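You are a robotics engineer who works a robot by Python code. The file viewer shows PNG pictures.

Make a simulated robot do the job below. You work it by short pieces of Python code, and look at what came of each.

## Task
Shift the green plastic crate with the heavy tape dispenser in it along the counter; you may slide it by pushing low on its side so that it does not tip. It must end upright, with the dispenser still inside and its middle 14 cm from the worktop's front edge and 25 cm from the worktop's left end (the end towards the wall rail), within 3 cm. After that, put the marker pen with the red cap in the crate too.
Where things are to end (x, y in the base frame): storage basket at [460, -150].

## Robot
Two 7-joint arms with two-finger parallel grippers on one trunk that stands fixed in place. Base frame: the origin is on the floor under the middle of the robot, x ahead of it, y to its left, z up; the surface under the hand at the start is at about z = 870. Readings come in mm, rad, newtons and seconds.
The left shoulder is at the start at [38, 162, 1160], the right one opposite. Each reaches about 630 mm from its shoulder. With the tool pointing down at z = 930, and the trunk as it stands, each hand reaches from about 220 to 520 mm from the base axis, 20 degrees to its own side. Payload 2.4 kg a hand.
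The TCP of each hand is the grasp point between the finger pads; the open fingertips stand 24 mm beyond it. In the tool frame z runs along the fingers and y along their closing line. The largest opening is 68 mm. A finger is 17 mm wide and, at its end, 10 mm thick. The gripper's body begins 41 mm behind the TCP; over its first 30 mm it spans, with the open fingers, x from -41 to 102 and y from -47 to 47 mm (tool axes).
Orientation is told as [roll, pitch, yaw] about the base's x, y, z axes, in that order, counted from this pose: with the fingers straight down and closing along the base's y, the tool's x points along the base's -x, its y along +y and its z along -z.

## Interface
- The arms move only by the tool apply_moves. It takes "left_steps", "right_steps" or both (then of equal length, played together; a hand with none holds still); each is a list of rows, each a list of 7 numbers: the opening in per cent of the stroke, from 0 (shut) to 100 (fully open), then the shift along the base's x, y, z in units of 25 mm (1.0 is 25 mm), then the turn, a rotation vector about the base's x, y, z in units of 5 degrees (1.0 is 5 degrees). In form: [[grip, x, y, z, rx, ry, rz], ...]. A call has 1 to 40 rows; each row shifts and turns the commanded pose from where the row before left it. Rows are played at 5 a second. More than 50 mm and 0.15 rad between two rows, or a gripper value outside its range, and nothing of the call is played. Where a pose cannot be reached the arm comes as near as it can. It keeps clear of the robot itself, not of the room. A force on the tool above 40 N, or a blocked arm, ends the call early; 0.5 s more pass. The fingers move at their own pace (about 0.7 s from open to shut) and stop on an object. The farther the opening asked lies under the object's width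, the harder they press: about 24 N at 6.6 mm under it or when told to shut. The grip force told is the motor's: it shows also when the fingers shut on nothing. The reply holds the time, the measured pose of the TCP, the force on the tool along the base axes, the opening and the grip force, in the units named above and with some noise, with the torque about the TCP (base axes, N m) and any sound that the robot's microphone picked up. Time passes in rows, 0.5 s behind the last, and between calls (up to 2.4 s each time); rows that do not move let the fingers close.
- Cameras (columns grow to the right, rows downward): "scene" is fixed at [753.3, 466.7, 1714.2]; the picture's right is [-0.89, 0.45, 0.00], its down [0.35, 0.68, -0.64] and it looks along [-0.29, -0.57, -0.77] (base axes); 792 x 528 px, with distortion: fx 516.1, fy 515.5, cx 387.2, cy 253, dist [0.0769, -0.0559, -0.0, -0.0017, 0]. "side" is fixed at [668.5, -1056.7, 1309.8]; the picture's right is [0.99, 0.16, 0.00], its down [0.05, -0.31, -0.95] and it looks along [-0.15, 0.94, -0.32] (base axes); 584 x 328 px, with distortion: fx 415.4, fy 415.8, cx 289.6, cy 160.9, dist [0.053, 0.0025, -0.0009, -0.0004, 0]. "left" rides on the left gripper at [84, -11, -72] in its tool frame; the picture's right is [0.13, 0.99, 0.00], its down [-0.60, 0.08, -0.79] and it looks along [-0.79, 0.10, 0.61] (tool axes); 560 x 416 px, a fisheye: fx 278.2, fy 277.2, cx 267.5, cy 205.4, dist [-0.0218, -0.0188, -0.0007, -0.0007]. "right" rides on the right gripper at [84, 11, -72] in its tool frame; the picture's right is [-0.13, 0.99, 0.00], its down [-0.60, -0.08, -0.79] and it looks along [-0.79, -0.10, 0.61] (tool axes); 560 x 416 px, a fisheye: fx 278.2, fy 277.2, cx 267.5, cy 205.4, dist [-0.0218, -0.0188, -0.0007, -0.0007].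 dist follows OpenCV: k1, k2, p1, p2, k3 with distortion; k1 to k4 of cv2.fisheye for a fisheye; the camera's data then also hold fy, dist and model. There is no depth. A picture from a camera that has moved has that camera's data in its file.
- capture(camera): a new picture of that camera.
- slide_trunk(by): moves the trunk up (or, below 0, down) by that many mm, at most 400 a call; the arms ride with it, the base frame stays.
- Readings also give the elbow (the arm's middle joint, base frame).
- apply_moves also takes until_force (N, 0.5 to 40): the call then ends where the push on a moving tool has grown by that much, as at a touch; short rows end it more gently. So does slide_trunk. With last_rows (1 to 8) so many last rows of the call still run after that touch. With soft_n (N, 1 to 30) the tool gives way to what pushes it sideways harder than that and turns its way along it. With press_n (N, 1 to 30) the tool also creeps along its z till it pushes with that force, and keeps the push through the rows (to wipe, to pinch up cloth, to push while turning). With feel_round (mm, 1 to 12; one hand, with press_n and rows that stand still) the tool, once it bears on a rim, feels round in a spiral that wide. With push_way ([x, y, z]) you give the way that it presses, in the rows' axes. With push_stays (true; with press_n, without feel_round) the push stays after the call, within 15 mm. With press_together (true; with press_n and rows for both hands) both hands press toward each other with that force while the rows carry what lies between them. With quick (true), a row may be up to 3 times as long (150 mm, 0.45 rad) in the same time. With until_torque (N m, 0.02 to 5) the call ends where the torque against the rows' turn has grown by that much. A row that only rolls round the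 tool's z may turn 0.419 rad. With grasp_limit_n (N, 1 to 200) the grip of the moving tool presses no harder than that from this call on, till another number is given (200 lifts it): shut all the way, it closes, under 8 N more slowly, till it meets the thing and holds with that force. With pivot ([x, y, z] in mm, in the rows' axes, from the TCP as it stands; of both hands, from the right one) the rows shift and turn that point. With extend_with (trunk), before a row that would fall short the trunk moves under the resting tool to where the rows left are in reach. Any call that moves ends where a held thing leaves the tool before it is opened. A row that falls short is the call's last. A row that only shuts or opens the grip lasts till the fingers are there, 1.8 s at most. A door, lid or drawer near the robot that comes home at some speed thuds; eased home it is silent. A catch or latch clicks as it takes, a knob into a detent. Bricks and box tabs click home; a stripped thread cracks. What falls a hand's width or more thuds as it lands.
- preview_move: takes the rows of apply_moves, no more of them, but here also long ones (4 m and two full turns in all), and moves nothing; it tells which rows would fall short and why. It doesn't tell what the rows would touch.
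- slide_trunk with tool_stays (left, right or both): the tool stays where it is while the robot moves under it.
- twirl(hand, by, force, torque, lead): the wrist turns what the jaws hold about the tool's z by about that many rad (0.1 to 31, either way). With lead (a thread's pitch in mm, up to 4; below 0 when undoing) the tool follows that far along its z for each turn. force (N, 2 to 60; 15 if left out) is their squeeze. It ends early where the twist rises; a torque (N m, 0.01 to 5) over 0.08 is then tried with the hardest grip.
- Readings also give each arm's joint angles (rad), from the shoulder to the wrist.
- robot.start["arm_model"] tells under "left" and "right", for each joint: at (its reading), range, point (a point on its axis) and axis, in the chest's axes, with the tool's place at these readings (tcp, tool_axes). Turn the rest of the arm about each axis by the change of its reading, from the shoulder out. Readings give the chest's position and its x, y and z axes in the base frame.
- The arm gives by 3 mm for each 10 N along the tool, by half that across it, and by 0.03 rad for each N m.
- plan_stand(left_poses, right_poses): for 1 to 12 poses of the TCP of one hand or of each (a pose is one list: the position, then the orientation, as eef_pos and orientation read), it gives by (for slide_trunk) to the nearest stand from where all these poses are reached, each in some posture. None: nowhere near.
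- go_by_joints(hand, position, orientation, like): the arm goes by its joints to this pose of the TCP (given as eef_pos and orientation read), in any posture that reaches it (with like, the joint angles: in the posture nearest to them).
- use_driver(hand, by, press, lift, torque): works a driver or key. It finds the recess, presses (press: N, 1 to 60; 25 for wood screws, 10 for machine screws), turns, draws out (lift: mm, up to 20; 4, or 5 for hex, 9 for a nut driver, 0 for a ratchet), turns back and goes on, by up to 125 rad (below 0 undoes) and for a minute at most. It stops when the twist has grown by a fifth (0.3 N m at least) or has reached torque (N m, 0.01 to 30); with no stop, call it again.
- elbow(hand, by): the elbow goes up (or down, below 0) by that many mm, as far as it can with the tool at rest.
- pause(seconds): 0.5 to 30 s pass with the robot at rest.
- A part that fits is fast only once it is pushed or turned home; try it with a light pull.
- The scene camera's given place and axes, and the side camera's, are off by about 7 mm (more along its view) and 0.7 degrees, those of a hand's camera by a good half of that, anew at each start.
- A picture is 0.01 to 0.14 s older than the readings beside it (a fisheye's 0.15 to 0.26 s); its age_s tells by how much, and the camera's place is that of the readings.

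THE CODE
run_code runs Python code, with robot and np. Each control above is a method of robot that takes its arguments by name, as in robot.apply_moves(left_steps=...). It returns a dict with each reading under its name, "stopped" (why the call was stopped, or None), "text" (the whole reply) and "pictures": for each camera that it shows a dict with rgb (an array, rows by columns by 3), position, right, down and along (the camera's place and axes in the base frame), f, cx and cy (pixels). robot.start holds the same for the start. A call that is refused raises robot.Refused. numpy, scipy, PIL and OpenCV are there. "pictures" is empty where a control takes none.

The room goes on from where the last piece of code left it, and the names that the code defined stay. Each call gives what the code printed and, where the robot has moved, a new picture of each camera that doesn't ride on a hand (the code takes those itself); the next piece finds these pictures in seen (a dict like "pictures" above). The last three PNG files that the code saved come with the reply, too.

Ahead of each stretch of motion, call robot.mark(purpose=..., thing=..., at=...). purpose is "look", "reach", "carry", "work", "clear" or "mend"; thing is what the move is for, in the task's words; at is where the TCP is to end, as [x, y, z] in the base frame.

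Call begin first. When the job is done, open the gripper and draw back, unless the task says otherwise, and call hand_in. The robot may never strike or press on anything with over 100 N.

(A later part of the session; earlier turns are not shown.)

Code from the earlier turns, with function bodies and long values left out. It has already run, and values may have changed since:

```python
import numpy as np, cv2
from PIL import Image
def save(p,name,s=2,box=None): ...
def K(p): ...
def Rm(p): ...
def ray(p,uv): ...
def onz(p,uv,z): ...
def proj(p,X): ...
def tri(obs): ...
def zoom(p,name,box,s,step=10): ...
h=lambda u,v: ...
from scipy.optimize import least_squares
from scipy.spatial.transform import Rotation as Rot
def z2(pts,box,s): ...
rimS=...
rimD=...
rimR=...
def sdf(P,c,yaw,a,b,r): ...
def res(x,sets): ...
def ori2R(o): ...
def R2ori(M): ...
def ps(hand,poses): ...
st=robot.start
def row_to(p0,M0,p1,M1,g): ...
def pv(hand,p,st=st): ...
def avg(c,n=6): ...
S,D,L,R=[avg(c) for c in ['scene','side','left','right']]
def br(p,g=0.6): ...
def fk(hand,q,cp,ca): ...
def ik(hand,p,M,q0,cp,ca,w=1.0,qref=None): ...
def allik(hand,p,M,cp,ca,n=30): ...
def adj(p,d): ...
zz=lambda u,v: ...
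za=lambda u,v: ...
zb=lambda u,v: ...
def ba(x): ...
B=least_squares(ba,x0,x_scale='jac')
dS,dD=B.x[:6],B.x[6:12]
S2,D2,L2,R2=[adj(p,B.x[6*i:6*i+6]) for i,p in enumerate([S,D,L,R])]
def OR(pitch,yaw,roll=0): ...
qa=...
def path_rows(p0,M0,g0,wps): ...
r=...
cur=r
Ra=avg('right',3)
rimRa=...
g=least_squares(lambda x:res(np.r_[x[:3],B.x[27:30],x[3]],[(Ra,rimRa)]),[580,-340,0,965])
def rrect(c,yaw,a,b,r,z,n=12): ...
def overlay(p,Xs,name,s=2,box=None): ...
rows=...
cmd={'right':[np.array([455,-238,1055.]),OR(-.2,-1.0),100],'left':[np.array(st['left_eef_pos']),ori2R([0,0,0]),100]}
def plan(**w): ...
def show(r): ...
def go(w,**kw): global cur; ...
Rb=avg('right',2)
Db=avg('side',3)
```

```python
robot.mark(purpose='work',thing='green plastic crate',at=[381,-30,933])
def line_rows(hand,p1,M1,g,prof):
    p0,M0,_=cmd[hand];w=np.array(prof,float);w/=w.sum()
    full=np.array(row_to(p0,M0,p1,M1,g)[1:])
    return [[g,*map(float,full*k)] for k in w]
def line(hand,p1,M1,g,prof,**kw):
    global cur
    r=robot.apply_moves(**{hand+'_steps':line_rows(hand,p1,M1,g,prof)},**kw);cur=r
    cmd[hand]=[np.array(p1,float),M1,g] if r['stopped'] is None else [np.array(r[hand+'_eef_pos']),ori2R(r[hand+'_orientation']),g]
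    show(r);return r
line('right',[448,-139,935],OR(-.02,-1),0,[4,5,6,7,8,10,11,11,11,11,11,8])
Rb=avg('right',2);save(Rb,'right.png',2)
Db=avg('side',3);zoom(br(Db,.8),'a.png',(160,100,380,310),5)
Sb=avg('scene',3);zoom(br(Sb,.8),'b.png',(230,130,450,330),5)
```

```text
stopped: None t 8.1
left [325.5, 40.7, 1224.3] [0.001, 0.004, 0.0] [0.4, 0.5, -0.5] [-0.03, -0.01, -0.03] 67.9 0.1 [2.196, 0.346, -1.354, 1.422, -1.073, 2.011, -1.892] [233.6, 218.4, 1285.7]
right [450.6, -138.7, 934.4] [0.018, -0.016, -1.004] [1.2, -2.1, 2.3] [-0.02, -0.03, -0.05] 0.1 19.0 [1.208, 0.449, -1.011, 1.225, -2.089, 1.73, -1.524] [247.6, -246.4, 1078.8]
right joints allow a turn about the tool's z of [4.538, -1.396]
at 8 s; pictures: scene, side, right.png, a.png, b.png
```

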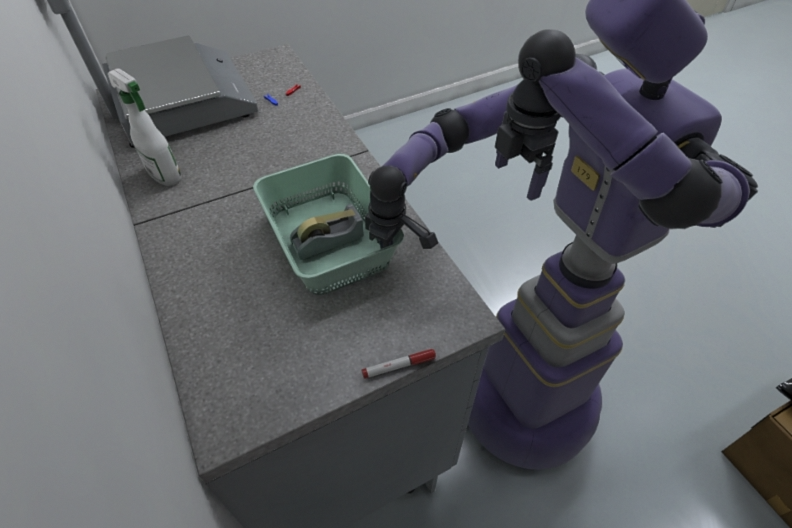

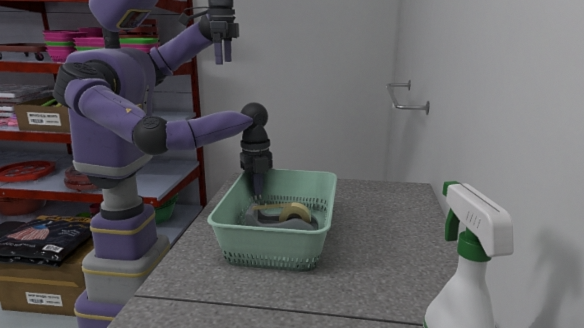

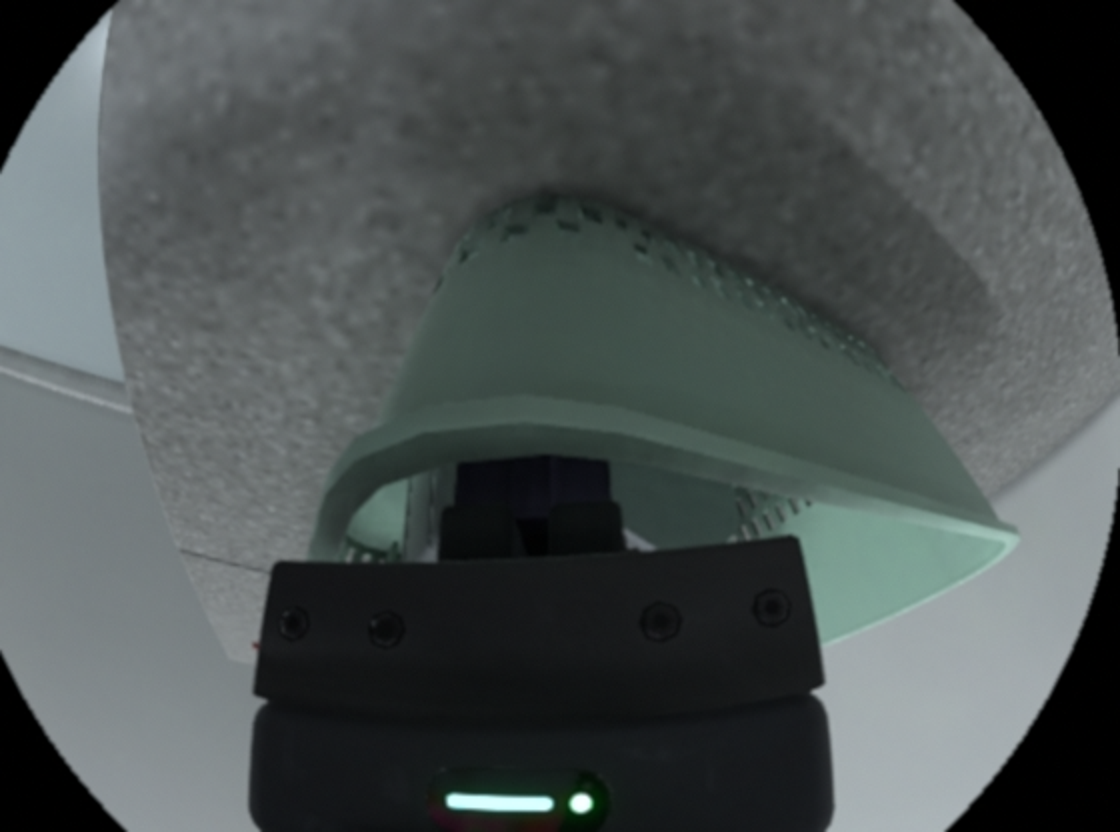

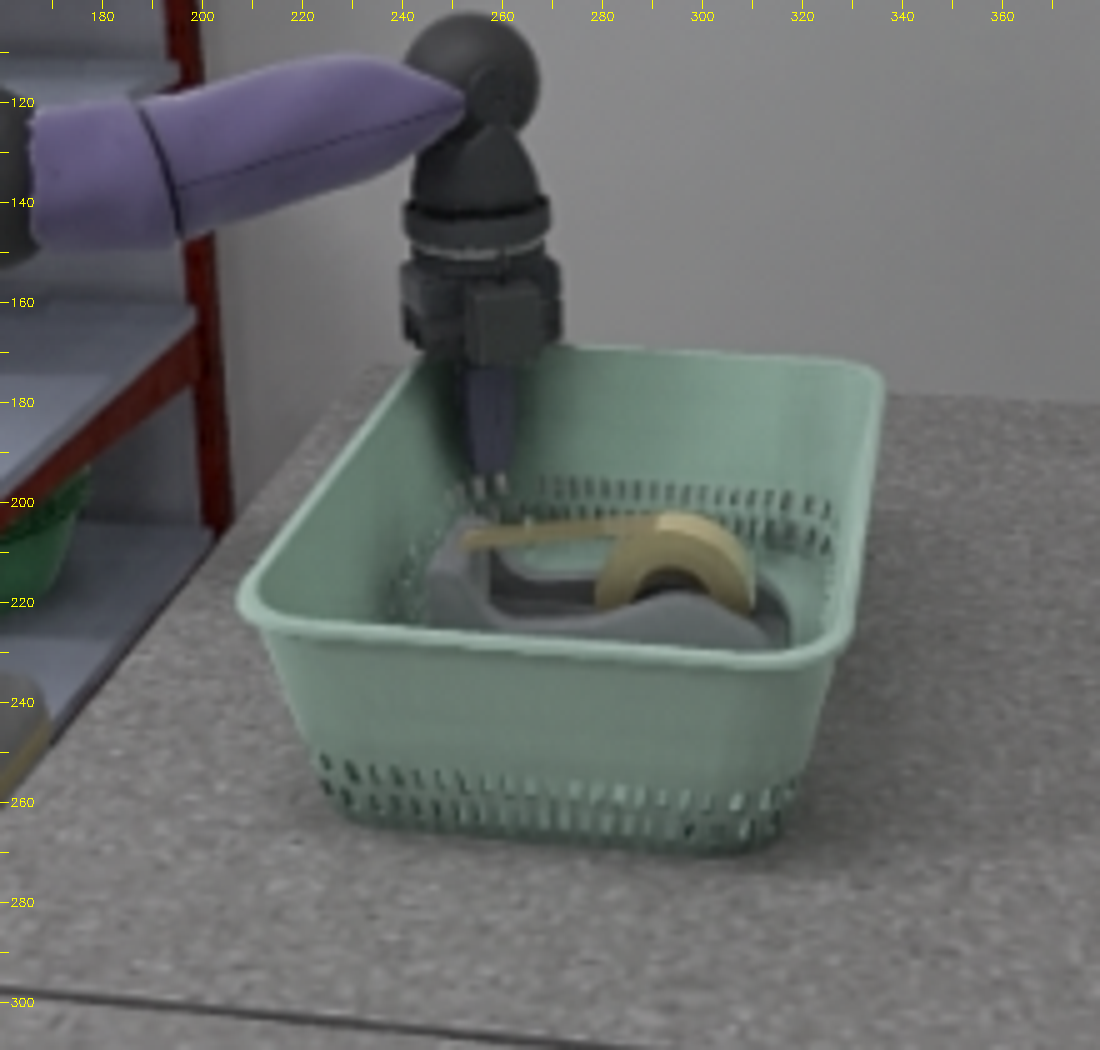

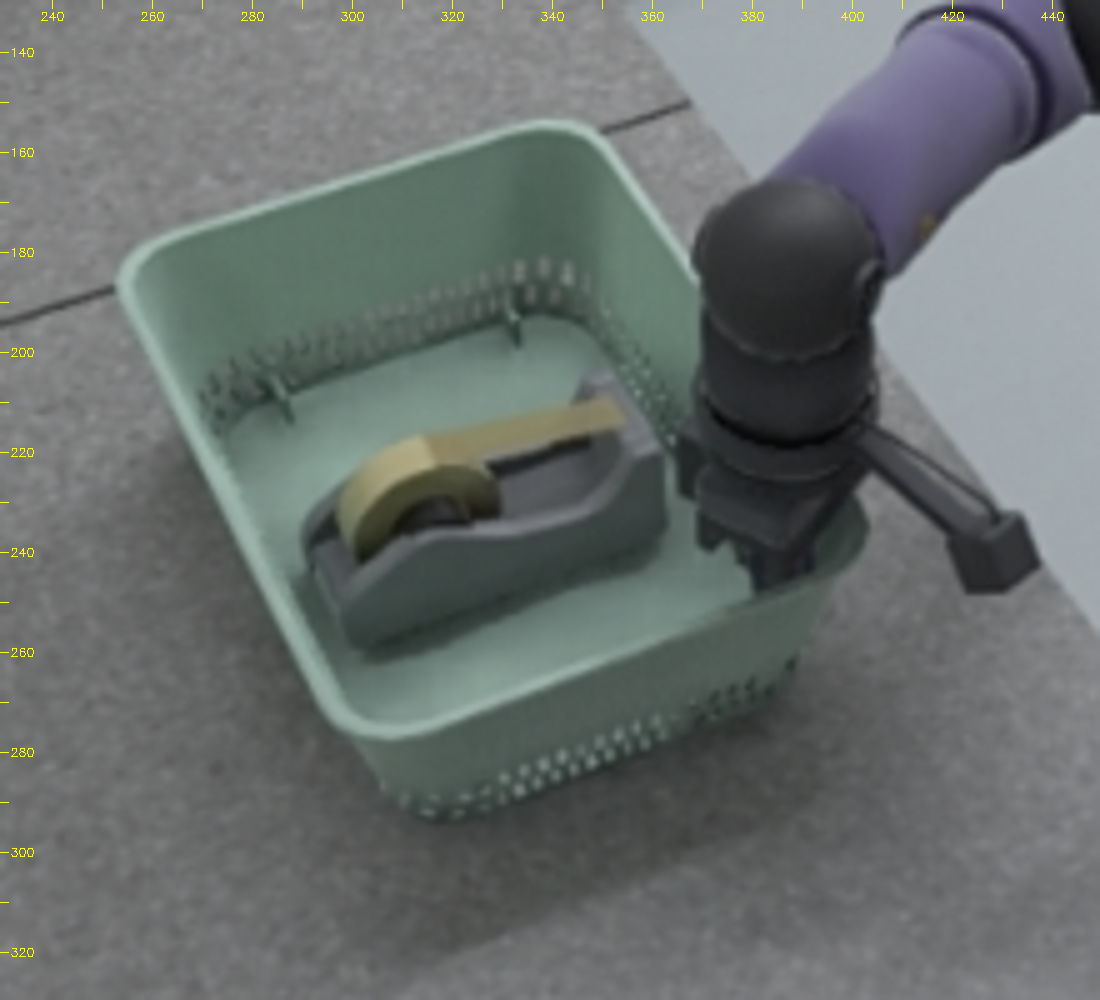

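```python
def fitcrate(sets,x0):
    g=least_squares(lambda x:res(np.r_[x,B.x[27:31]],sets),x0);return g.x.round(3),round(np.std(g.fun),2)
s1=z2([(125,285),(145,250),(200,228),(350,181),(480,139),(550,125),(595,143),(640,210),(685,280),(150,350),(200,455),(260,580),(320,698),(370,733),(430,725),(550,678),(680,626)],(230,130),5)
d1=z2([(245,600),(270,620),(400,633),(600,648),(750,660),(810,655),(845,620),(860,520),(878,400),(850,366),(750,357),(600,349),(400,385),(330,478),(280,545)],(160,100),5)
print(fitcrate([(S2,s1)],[525,-255,0]),fitcrate([(D2,d1)],[525,-255,0]))
c1,_=fitcrate([(S2,s1),(D2,d1)],[525,-255,0])
rem=np.array([460,-150])-c1[:2];print(rem,cmd['right'][0][:2]+rem)
print(robot.preview_move(right_steps=line_rows('right',np.r_[cmd['right'][0][:2]+rem,935],OR(-.02,-1),0,[1]*12))['text'])
```

```text
(array([ 529.175, -263.259,   -0.005]), np.float64(1.03)) (array([ 526.526, -263.424,   -0.005]), np.float64(0.56))
[-67.934 113.377] [380.066 -25.623]
every row is in reach
at 8 s; pictures: scene, side
```

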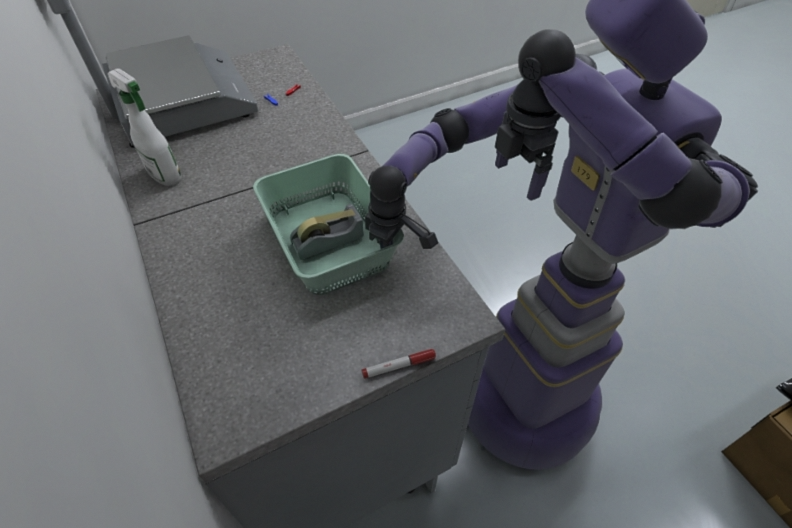

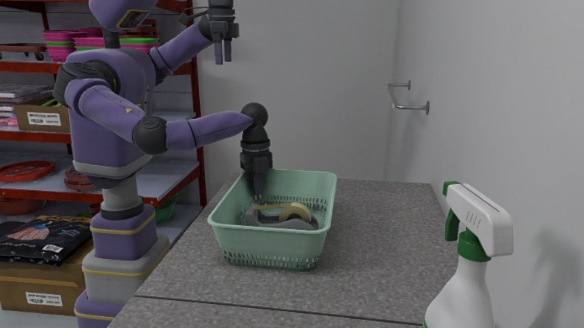

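```python
robot.mark(purpose='work',thing='green plastic crate',at=[380,-27,935])
line('right',[379.5,-26.5,935],OR(-.02,-1),0,[6,10,12,13,13,13,13,13,12,11,9,5,2])
Db=avg('side',3);zoom(br(Db,.8),'a.png',(140,80,360,290),5)
Sb=avg('scene',3);zoom(br(Sb,.8),'b.png',(280,150,500,350),5)
Lb=avg('left',2);save(Lb,'left.png',2)
```

```text
stopped: None t 10.9
left [324.6, 42.9, 1224.8] [0.001, 0.002, 0.0] [0.5, 0.1, 0.0] [0.0, -0.01, -0.01] 67.9 0.2 [2.197, 0.346, -1.354, 1.422, -1.073, 2.011, -1.894] [233.6, 218.4, 1285.7]
right [381.8, -26.9, 935.2] [0.018, -0.016, -1.004] [1.1, -2.3, 2.5] [-0.05, -0.06, -0.02] 0.1 19.0 [1.176, 0.297, -1.154, 1.55, -2.063, 1.798, -1.042] [250.9, -209.6, 1063.2]
right joints allow a turn about the tool's z of [3.84, -1.92]
at 11 s; pictures: scene, side, a.png, b.png, left.png
```

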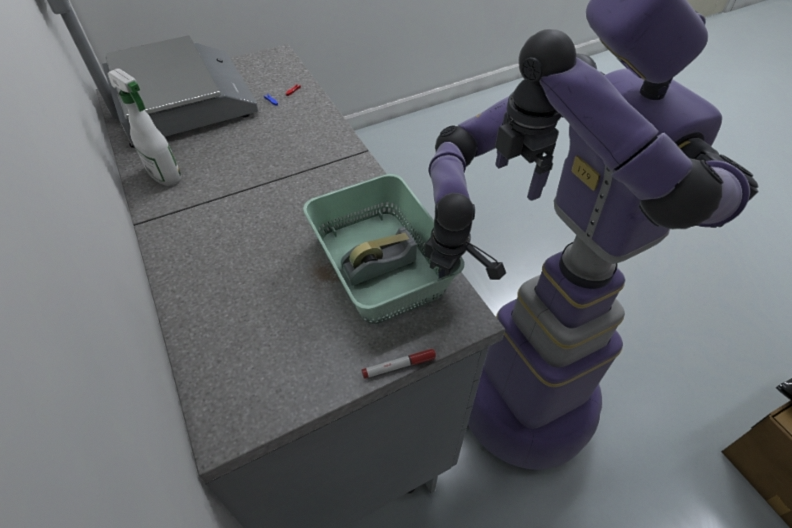

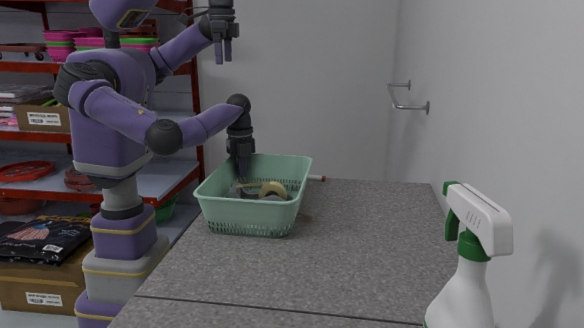

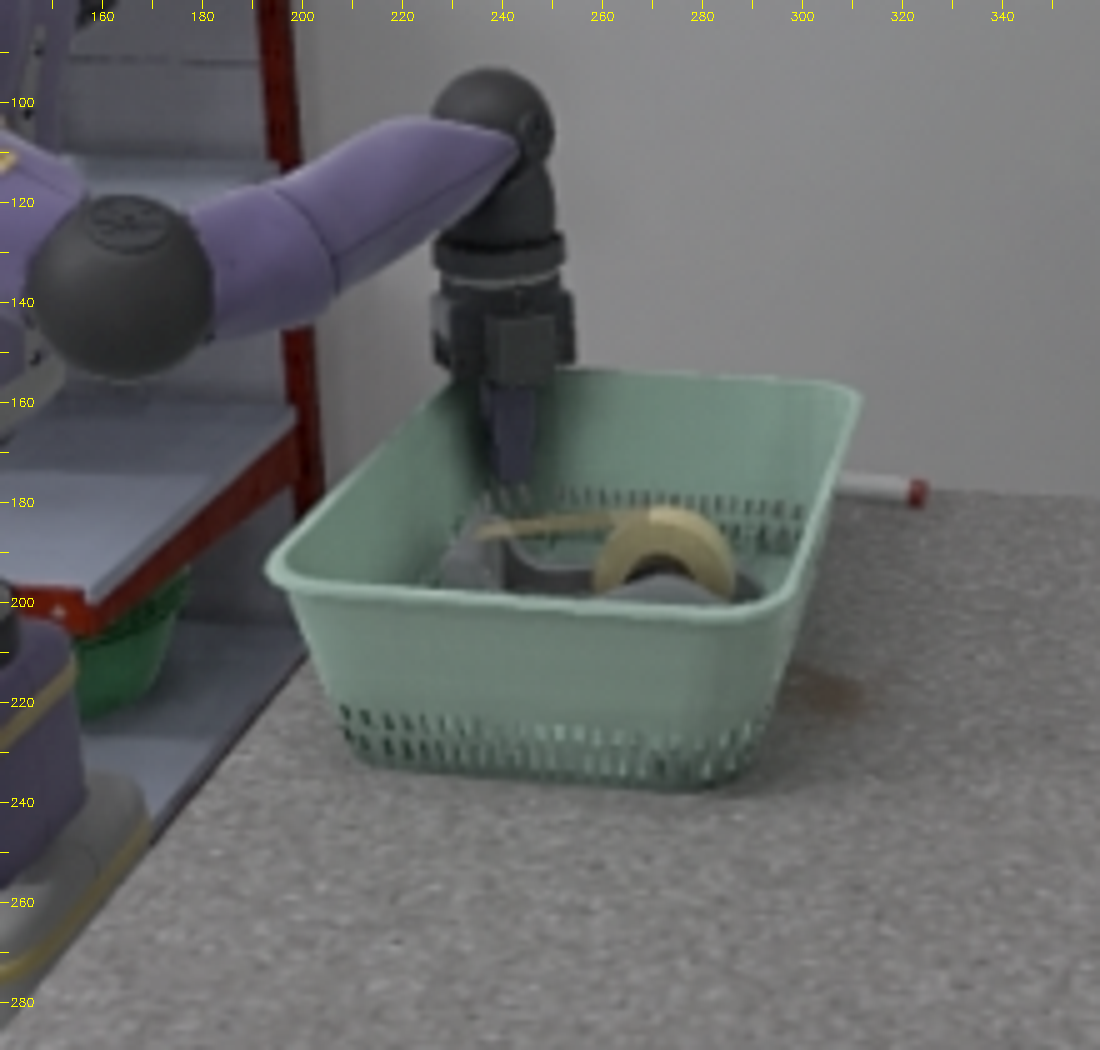

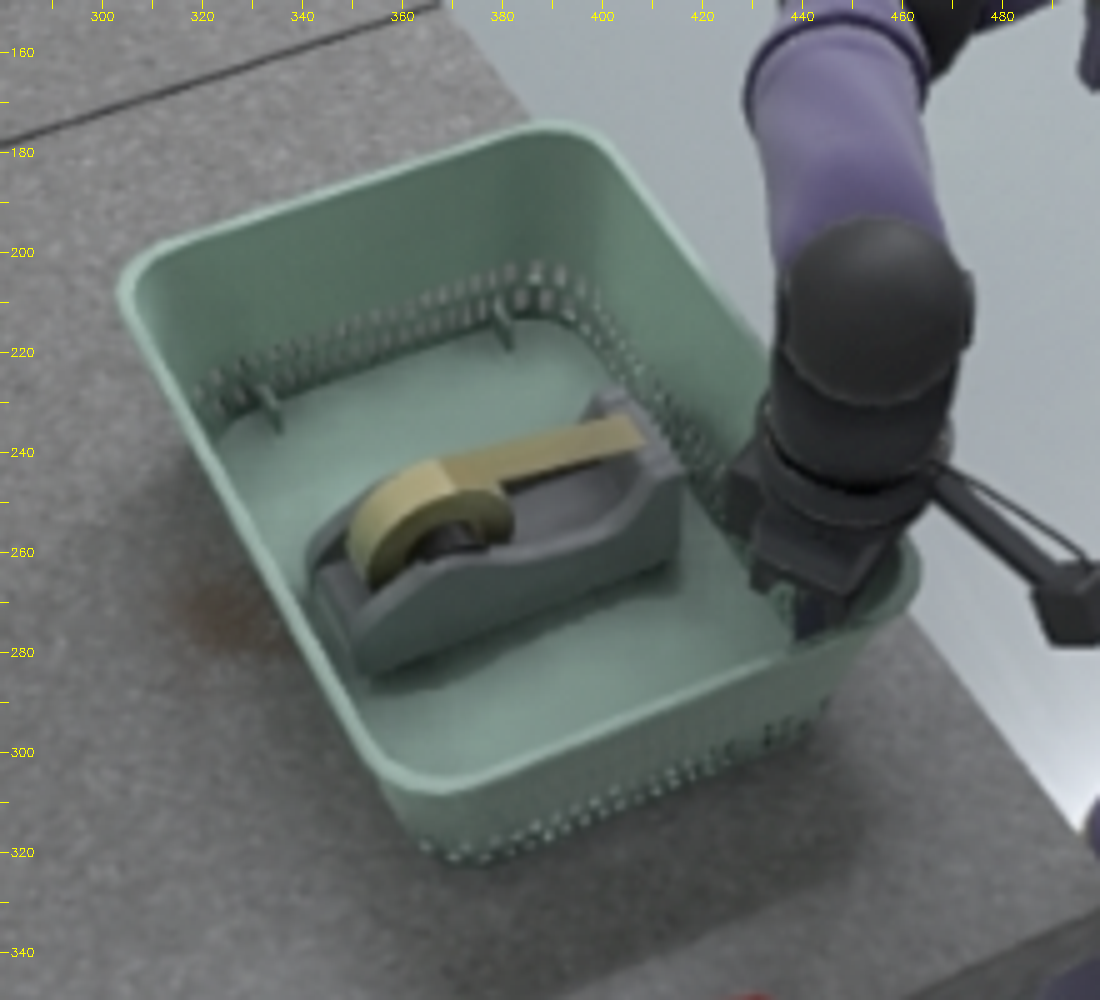

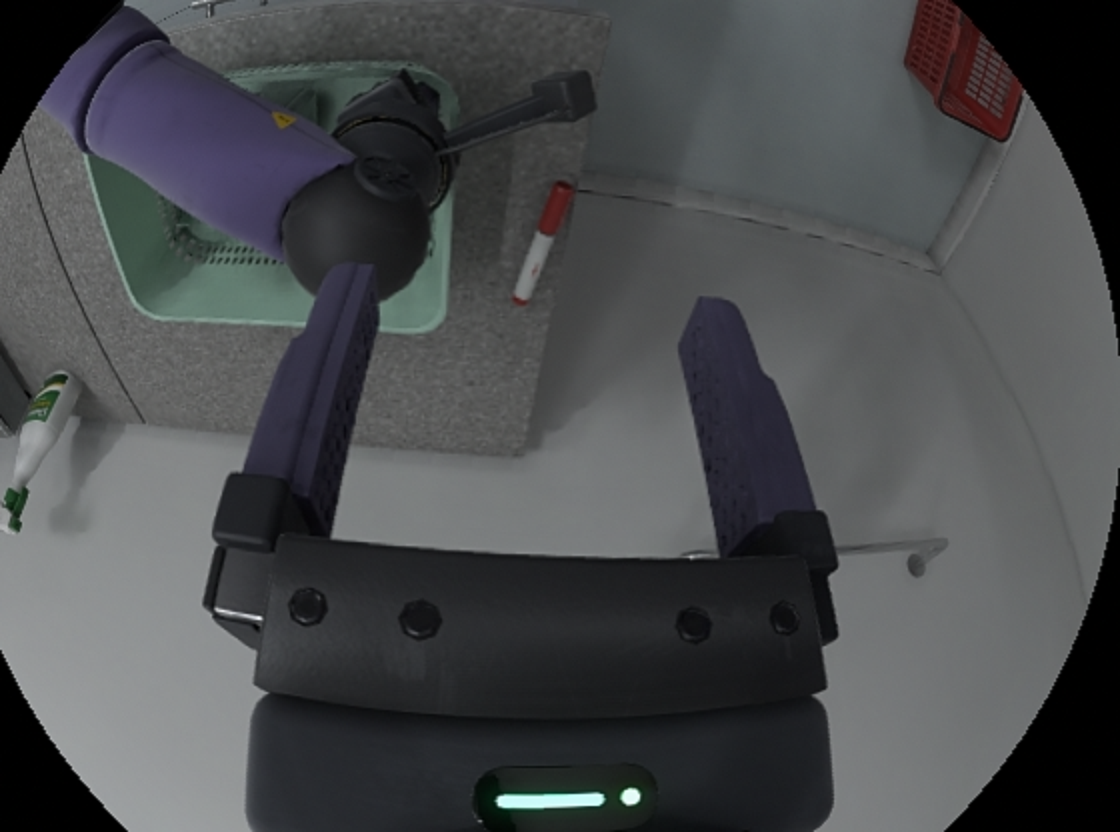

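```python
s2=z2([(127,295),(148,258),(200,236),(350,187),(480,143),(550,127),(600,143),(660,220),(740,325),(160,365),(210,470),(280,600),(350,725),(390,772),(440,787),(550,748),(700,688)],(280,150),5)
d2=z2([(274,568),(300,585),(400,595),(600,607),(720,613),(775,603),(800,560),(830,480),(856,400),(820,384),(720,377),(600,371),(420,418),(350,490),(310,532)],(140,80),5)
print(fitcrate([(S2,s2)],[460,-150,0]),fitcrate([(D2,d2)],[460,-150,0]))
yl=np.pi-.17
W={'right':[(2,[386,-38,948],OR(-.03,-1),0),(5,[388,-62,1012],OR(-.1,-1),0),(7,[378,-130,1032],OR(-.13,-1),0),(13,[335,-320,1050],OR(-.2,-1),100),(24,[335,-320,1050],OR(-.2,-1),100)],
   'left':[(3,cmd['left'][0],cmd['left'][1],100),(13,[415,75,1140],OR(-.17,yl*10/21),85),(24,[503,80,968],OR(-.35,yl),68)]}
pl_=plan(**W);print(robot.preview_move(**pl_)['text'])
def poses(hd,rows):
    p,M,_=cmd[hd];out=[]
    for r_ in rows:
        p=p+25*np.array(r_[1:4]);M=Rot.from_rotvec(np.radians(5*np.array(r_[4:]))).as_matrix()@M;out.append((p,M))
    return out
key=np.array([[0,40,24],[0,-40,24],[0,40,-60],[0,-40,-60],[-35,0,-60],[90,0,-72],[0,0,-110],[0,0,-166]])
print([int(np.linalg.norm((key@a[1].T+a[0])[:,None]-(key@b[1].T+b[0])[None],axis=2).min()) for a,b in zip(poses('left',pl_['left_steps']),poses('right',pl_['right_steps']))])
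for k,v in pl_.items(): v=np.array(v);print(k,np.linalg.norm(v[:,1:4],axis=1).max()*25,np.radians(5*np.linalg.norm(v[:,4:],axis=1).max()))
```

```text
(array([ 458.968, -150.356,   -0.019]), np.float64(0.76)) (array([ 458.175, -151.013,   -0.009]), np.float64(1.34))
every row is in reach
[114, 110, 98, 80, 75, 102, 123, 157, 196, 216, 242, 264, 275, 282, 291, 302, 314, 329, 333, 335, 338, 344, 351, 354]
right_steps 42.79631569812777 0.023333333333333334
left_steps 20.553400677020235 0.14234663528640293
at 11 s; pictures: scene, side
```

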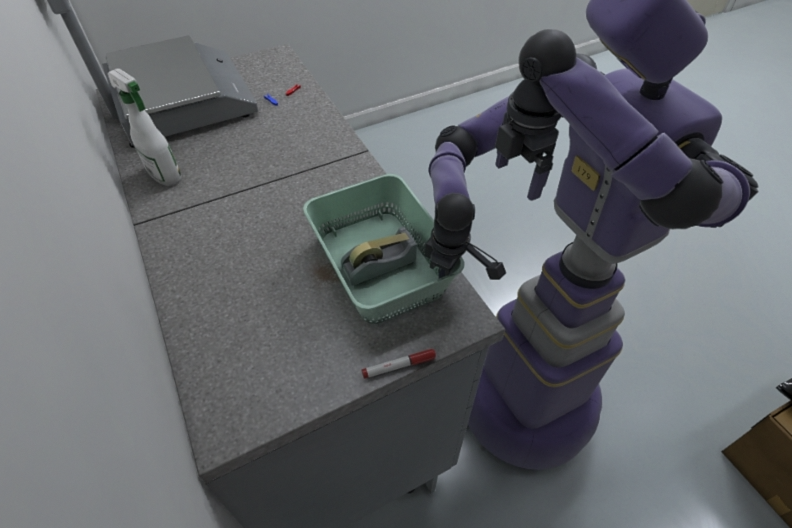

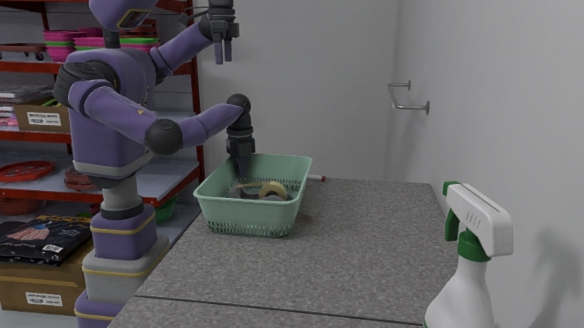

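```python
robot.mark(purpose='clear',thing='green plastic crate',at=[335,-300,1050])
r=go({'right':[(2,[386,-38,948],OR(-.03,-1),0),(5,[388,-62,1012],OR(-.1,-1),0),(7,[378,-130,1032],OR(-.13,-1),30),(12,[335,-300,1050],OR(-.2,-1),100)]})
if r['stopped'] is None:
    robot.mark(purpose='reach',thing='marker pen with the red cap',at=[527,77,897])
    go({'left':[(10,[420,72,1130],OR(-.17,yl*10/21),85),(21,[503,80,965],OR(-.35,yl),68)]})
    Lc=avg('left',4);save(Lc,'left.png',2)
    Sc=avg('scene',3);zoom(br(Sc,.8),'b.png',(290,220,490,400),5)
```

```text
stopped: None t 14.3
left [324.5, 41.4, 1224.1] [0.001, 0.002, 0.0] [-0.7, 0.6, -0.4] [0.02, 0.0, 0.01] 67.9 0.1 [2.197, 0.347, -1.354, 1.414, -1.075, 2.014, -1.901] [233.6, 218.4, 1286.5]
right [335.1, -301.1, 1051.5] [0.169, -0.109, -1.004] [0.4, -0.3, -0.4] [-0.03, -0.04, -0.03] 68.0 0.0 [1.445, 1.395, -1.107, 1.974, -1.609, 1.656, -1.585] [105.5, -395.1, 1158.7]
right joints allow a turn about the tool's z of [4.538, -1.396]
stopped: None t 19.9
left [502.4, 83.0, 964.4] [-0.063, 0.346, 2.959] [0.3, 0.1, -0.2] [0.02, -0.01, 0.01] 46.1 0.1 [1.855, 0.297, -2.138, 1.192, -1.473, 0.955, 0.737] [269.2, 210.2, 1195.3]
right [334.6, -301.0, 1051.4] [0.169, -0.109, -1.004] [-0.5, 0.0, -0.1] [0.02, -0.02, -0.03] 68.0 0.0 [1.44, 1.401, -1.11, 1.981, -1.609, 1.649, -1.583] [104.1, -393.1, 1157.4]
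left joints allow a turn about the tool's z of [3.665, -2.269]
at 20 s; pictures: scene, side, left.png, b.png
```

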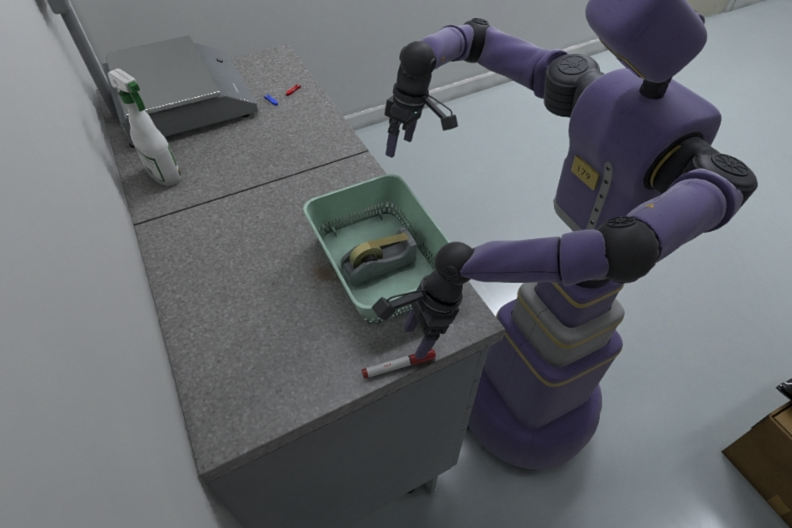

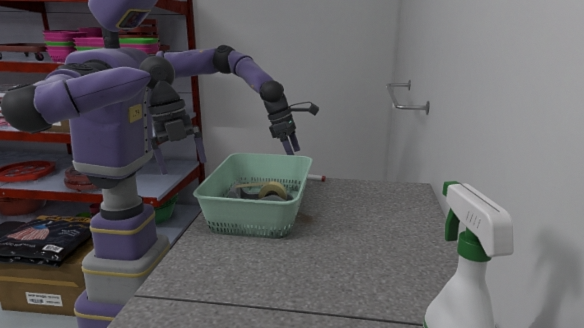

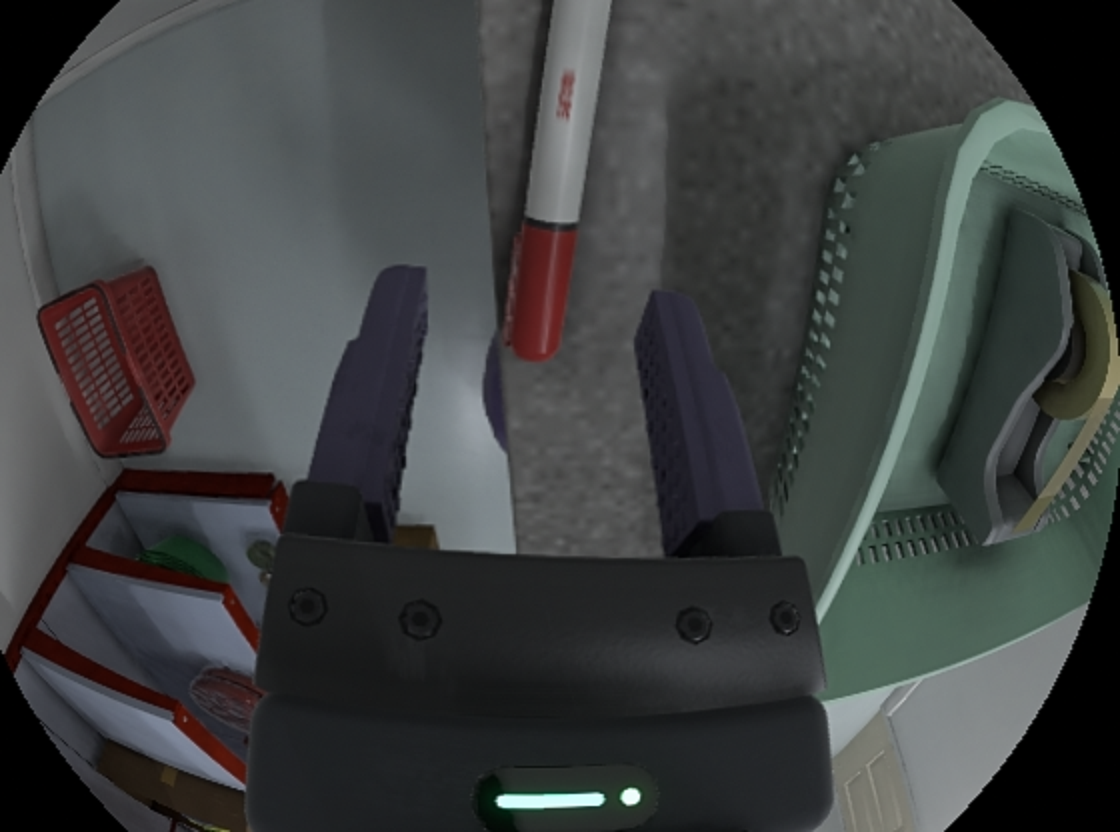

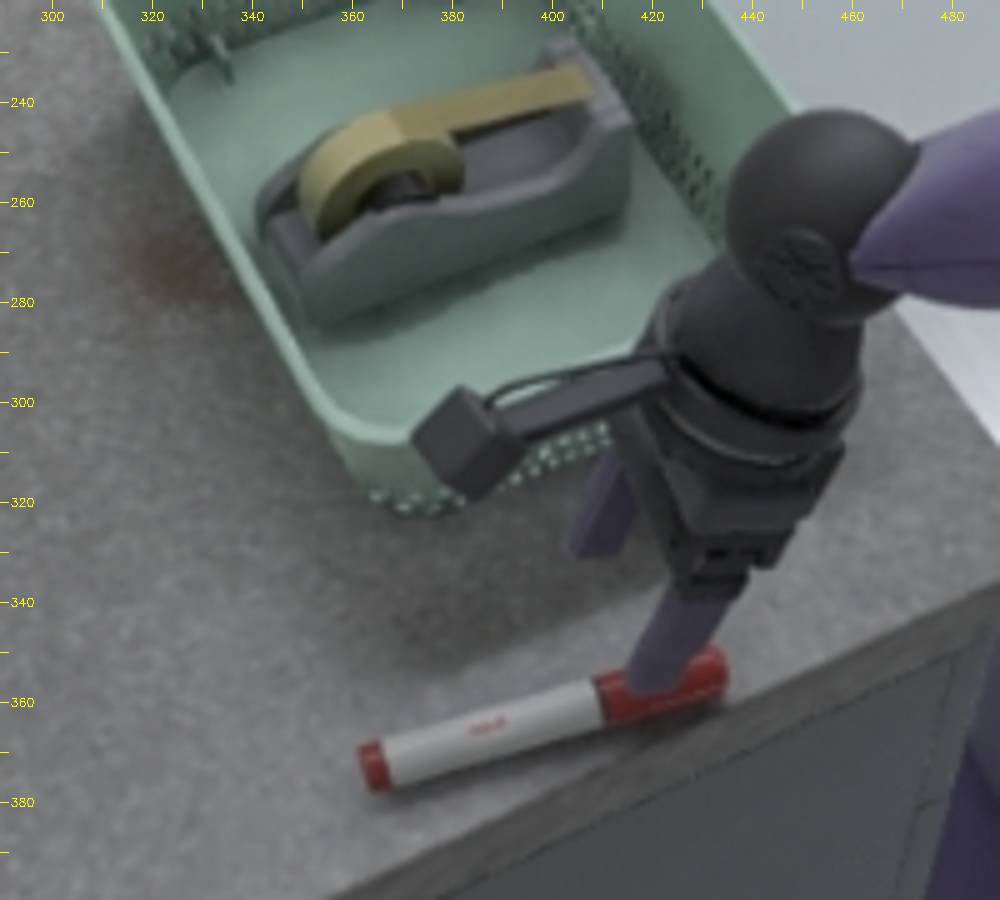

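```python
pL=np.array(cur['left_eef_pos']);ML=ori2R(cur['left_orientation'])
for z in [878,880]:
    print([onz(Lc,h(*u),z).round(1) for u in [(535,358),(551,228),(566,110),(581,4)]])
print('width',np.linalg.norm(onz(Lc,h(533,150),879)-onz(Lc,h(590,157),879)))
print('edge',[onz(Lc,h(*u),870).round(1) for u in [(479,10),(490,230),(517,545)]])
print('junction',tri([(Lc,h(551,228)),(S2,(409.5,359.5)),(L2,(273.3,115.5))]))
print('junction2',tri([(Lc,h(551,228)),(L,(273.3,115.5))]))
tips=np.array([[8.5,23,24],[-8.5,23,24],[8.5,-23,24],[-8.5,-23,24]])@ML.T+pL
print(proj(Lc,tips)*2+.5)
print(proj(S2,np.array([[0,28,24],[0,-28,24]])@ML.T+pL),z2([(597,548),(657,680)],(290,220),5))
print(Lc['position'],ML@[84,-11,-72]+pL)
```

```text
[array([462.8,  86.3, 878. ]), array([511.9,  79. , 878. ]), array([552.3,  73. , 878. ]), array([589.4,  67. , 878. ])]
[array([463.8,  86.3, 880. ]), array([512.4,  79. , 880. ]), array([552.4,  73. , 880. ]), array([589.1,  67.1, 880. ])]
width 18.37455284006574
edge [array([590.2,  99.7, 870. ]), array([510.2, 100.3, 870. ]), array([356.1,  99.6, 870. ])]
junction (array([513.9,  79. , 881.7]), [1.0, 1.1, 1.0])
junction2 (array([512.8,  78.3, 881.3]), [0.8, 0.8])
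[[643.03407787 281.51840952]
 [625.06044743 334.06290374]
 [436.54549398 260.29763629]
 [436.05976561 316.5239388 ]]
[[407.8530989  329.66275856]
 [418.89370593 356.07190583]] [(409.0, 329.2), (421.0, 355.6)]
[ 555.8   79.6 1061.4] [ 557.08324678   79.45690869 1061.1377332 ]
at 20 s; pictures: none, as the robot has not moved
```

```python
Mg=ori2R([0,.35,np.pi-.151])
W={'left':[(4,[521,75.5,915],Mg,68),(7,[527.3,74.5,897.7],Mg,68)]}
t=robot.preview_move(**plan(**W))['text'];print(t)
if t.startswith('every'):
    robot.mark(purpose='reach',thing='marker pen with the red cap',at=[526,77,897])
    go(W)
    Ld=avg('left',4);save(Ld,'left.png',2)
    print(Ld['position']-ori2R(cur['left_orientation'])@[84,-11,-72])
    Sc=avg('scene',3);zoom(br(Sc,.8),'b.png',(340,290,460,400),8)
```

```text
every row is in reach
stopped: None t 22.5
left [525.5, 75.8, 896.2] [-0.001, 0.35, 2.991] [0.2, -0.1, -1.1] [-0.02, -0.01, 0.04] 46.1 0.0 [1.592, 0.164, -2.08, 0.796, -1.421, 0.853, 0.529] [274.7, 180.1, 1135.7]
right [334.7, -301.0, 1051.4] [0.169, -0.109, -1.004] [-0.8, 0.0, 0.4] [-0.02, 0.01, 0.0] 68.0 0.0 [1.44, 1.401, -1.11, 1.983, -1.609, 1.649, -1.583] [104.1, -393.1, 1157.4]
left joints allow a turn about the tool's z of [3.491, -2.443]
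[525.05921711  76.9292276  896.55144957]
at 22 s; pictures: scene, side, left.png, b.png
```

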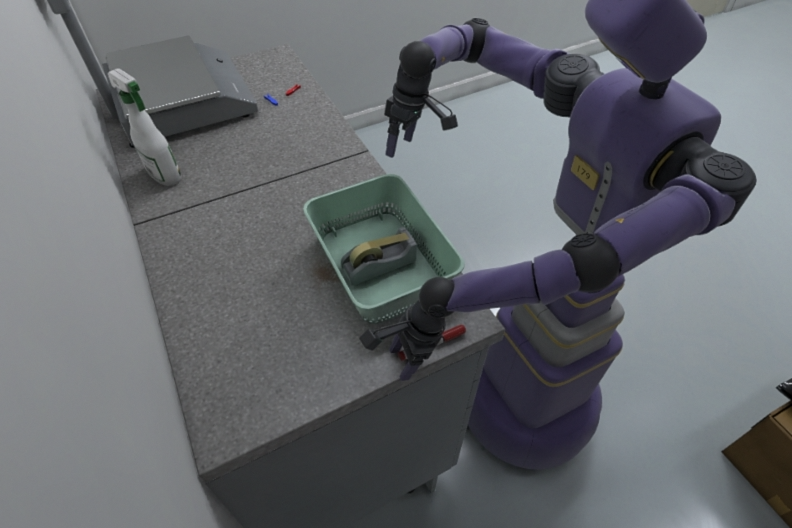

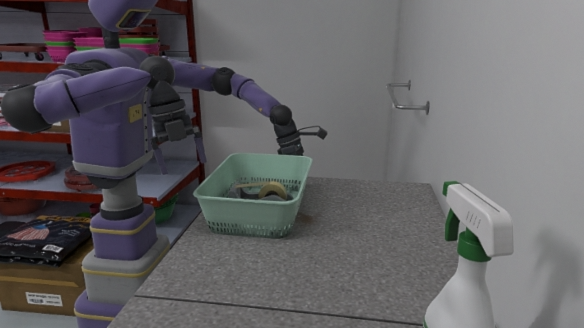

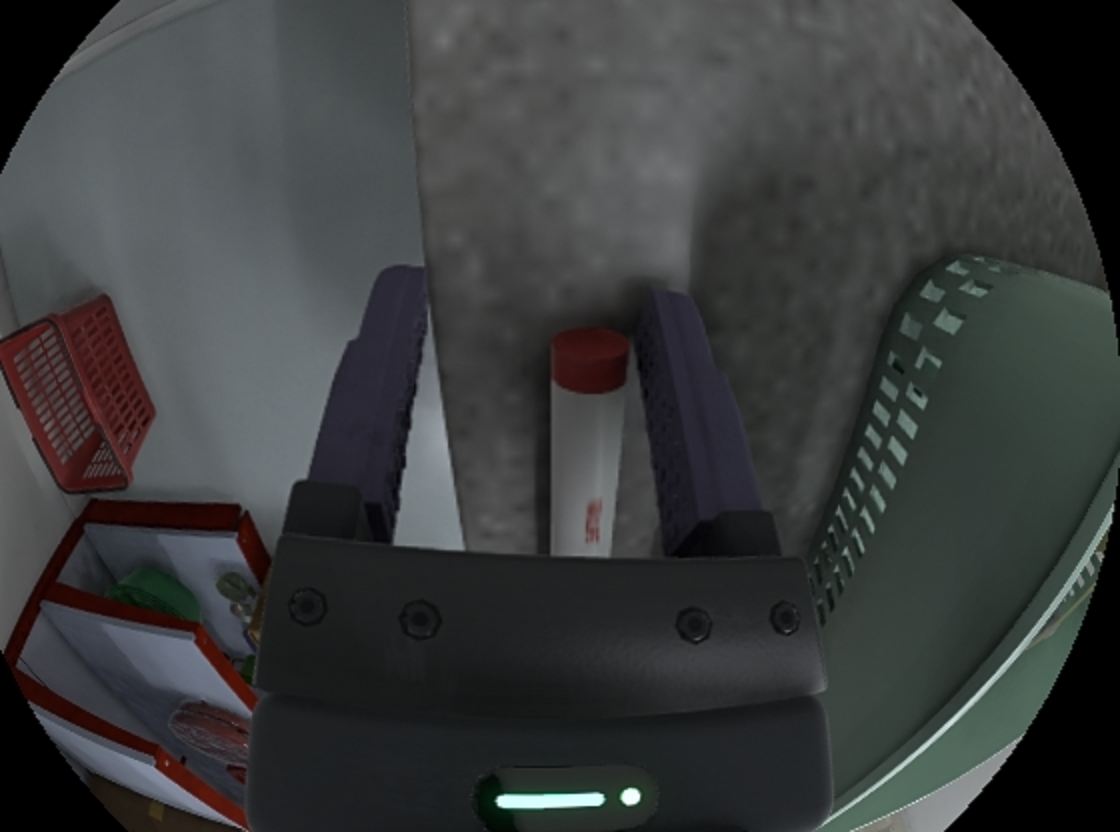

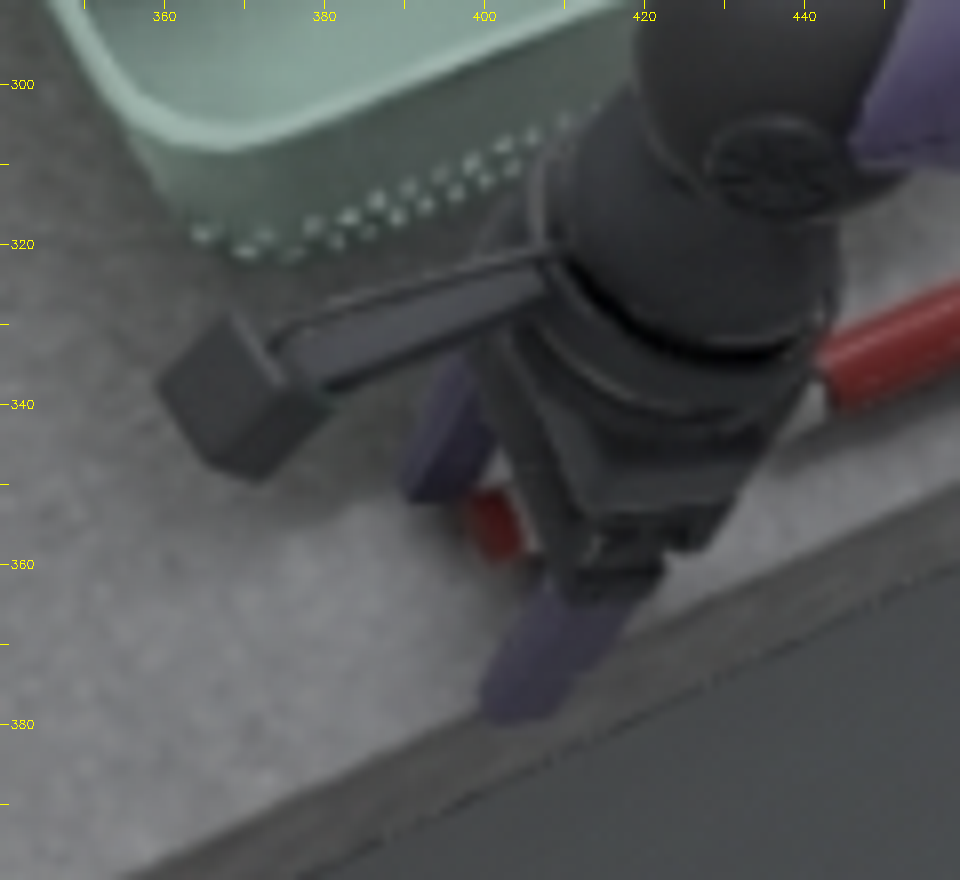

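```python
Se=avg('scene',5);Le=avg('left',4);Re=avg('right',3);De=avg('side',3)
zoom(br(Se,.8),'a.png',(385,305,505,385),9)
print(np.abs(Le['rgb'].astype(int)-Ld['rgb'])[150:280,260:330].mean(),np.abs(Se['rgb'].astype(int)-Sc['rgb'])[315:350,435:475].mean())
print([onz(Le,h(*u),879.3).round(1) for u in [(590,347),(587,430),(582,550)]])
overlay(adj(Se,dS),rrect([458.6,-150.7],-.014,*B.x[27:31]),'b.png',2)
save(Re,'right.png',2)
```

```text
0.6938461538461539 0.4411904761904762
[array([524.2,  63.6, 879.3]), array([501.1,  63.9, 879.3]), array([457.1,  64.1, 879.3])]
at 22 s; pictures: a.png, b.png, right.png
```

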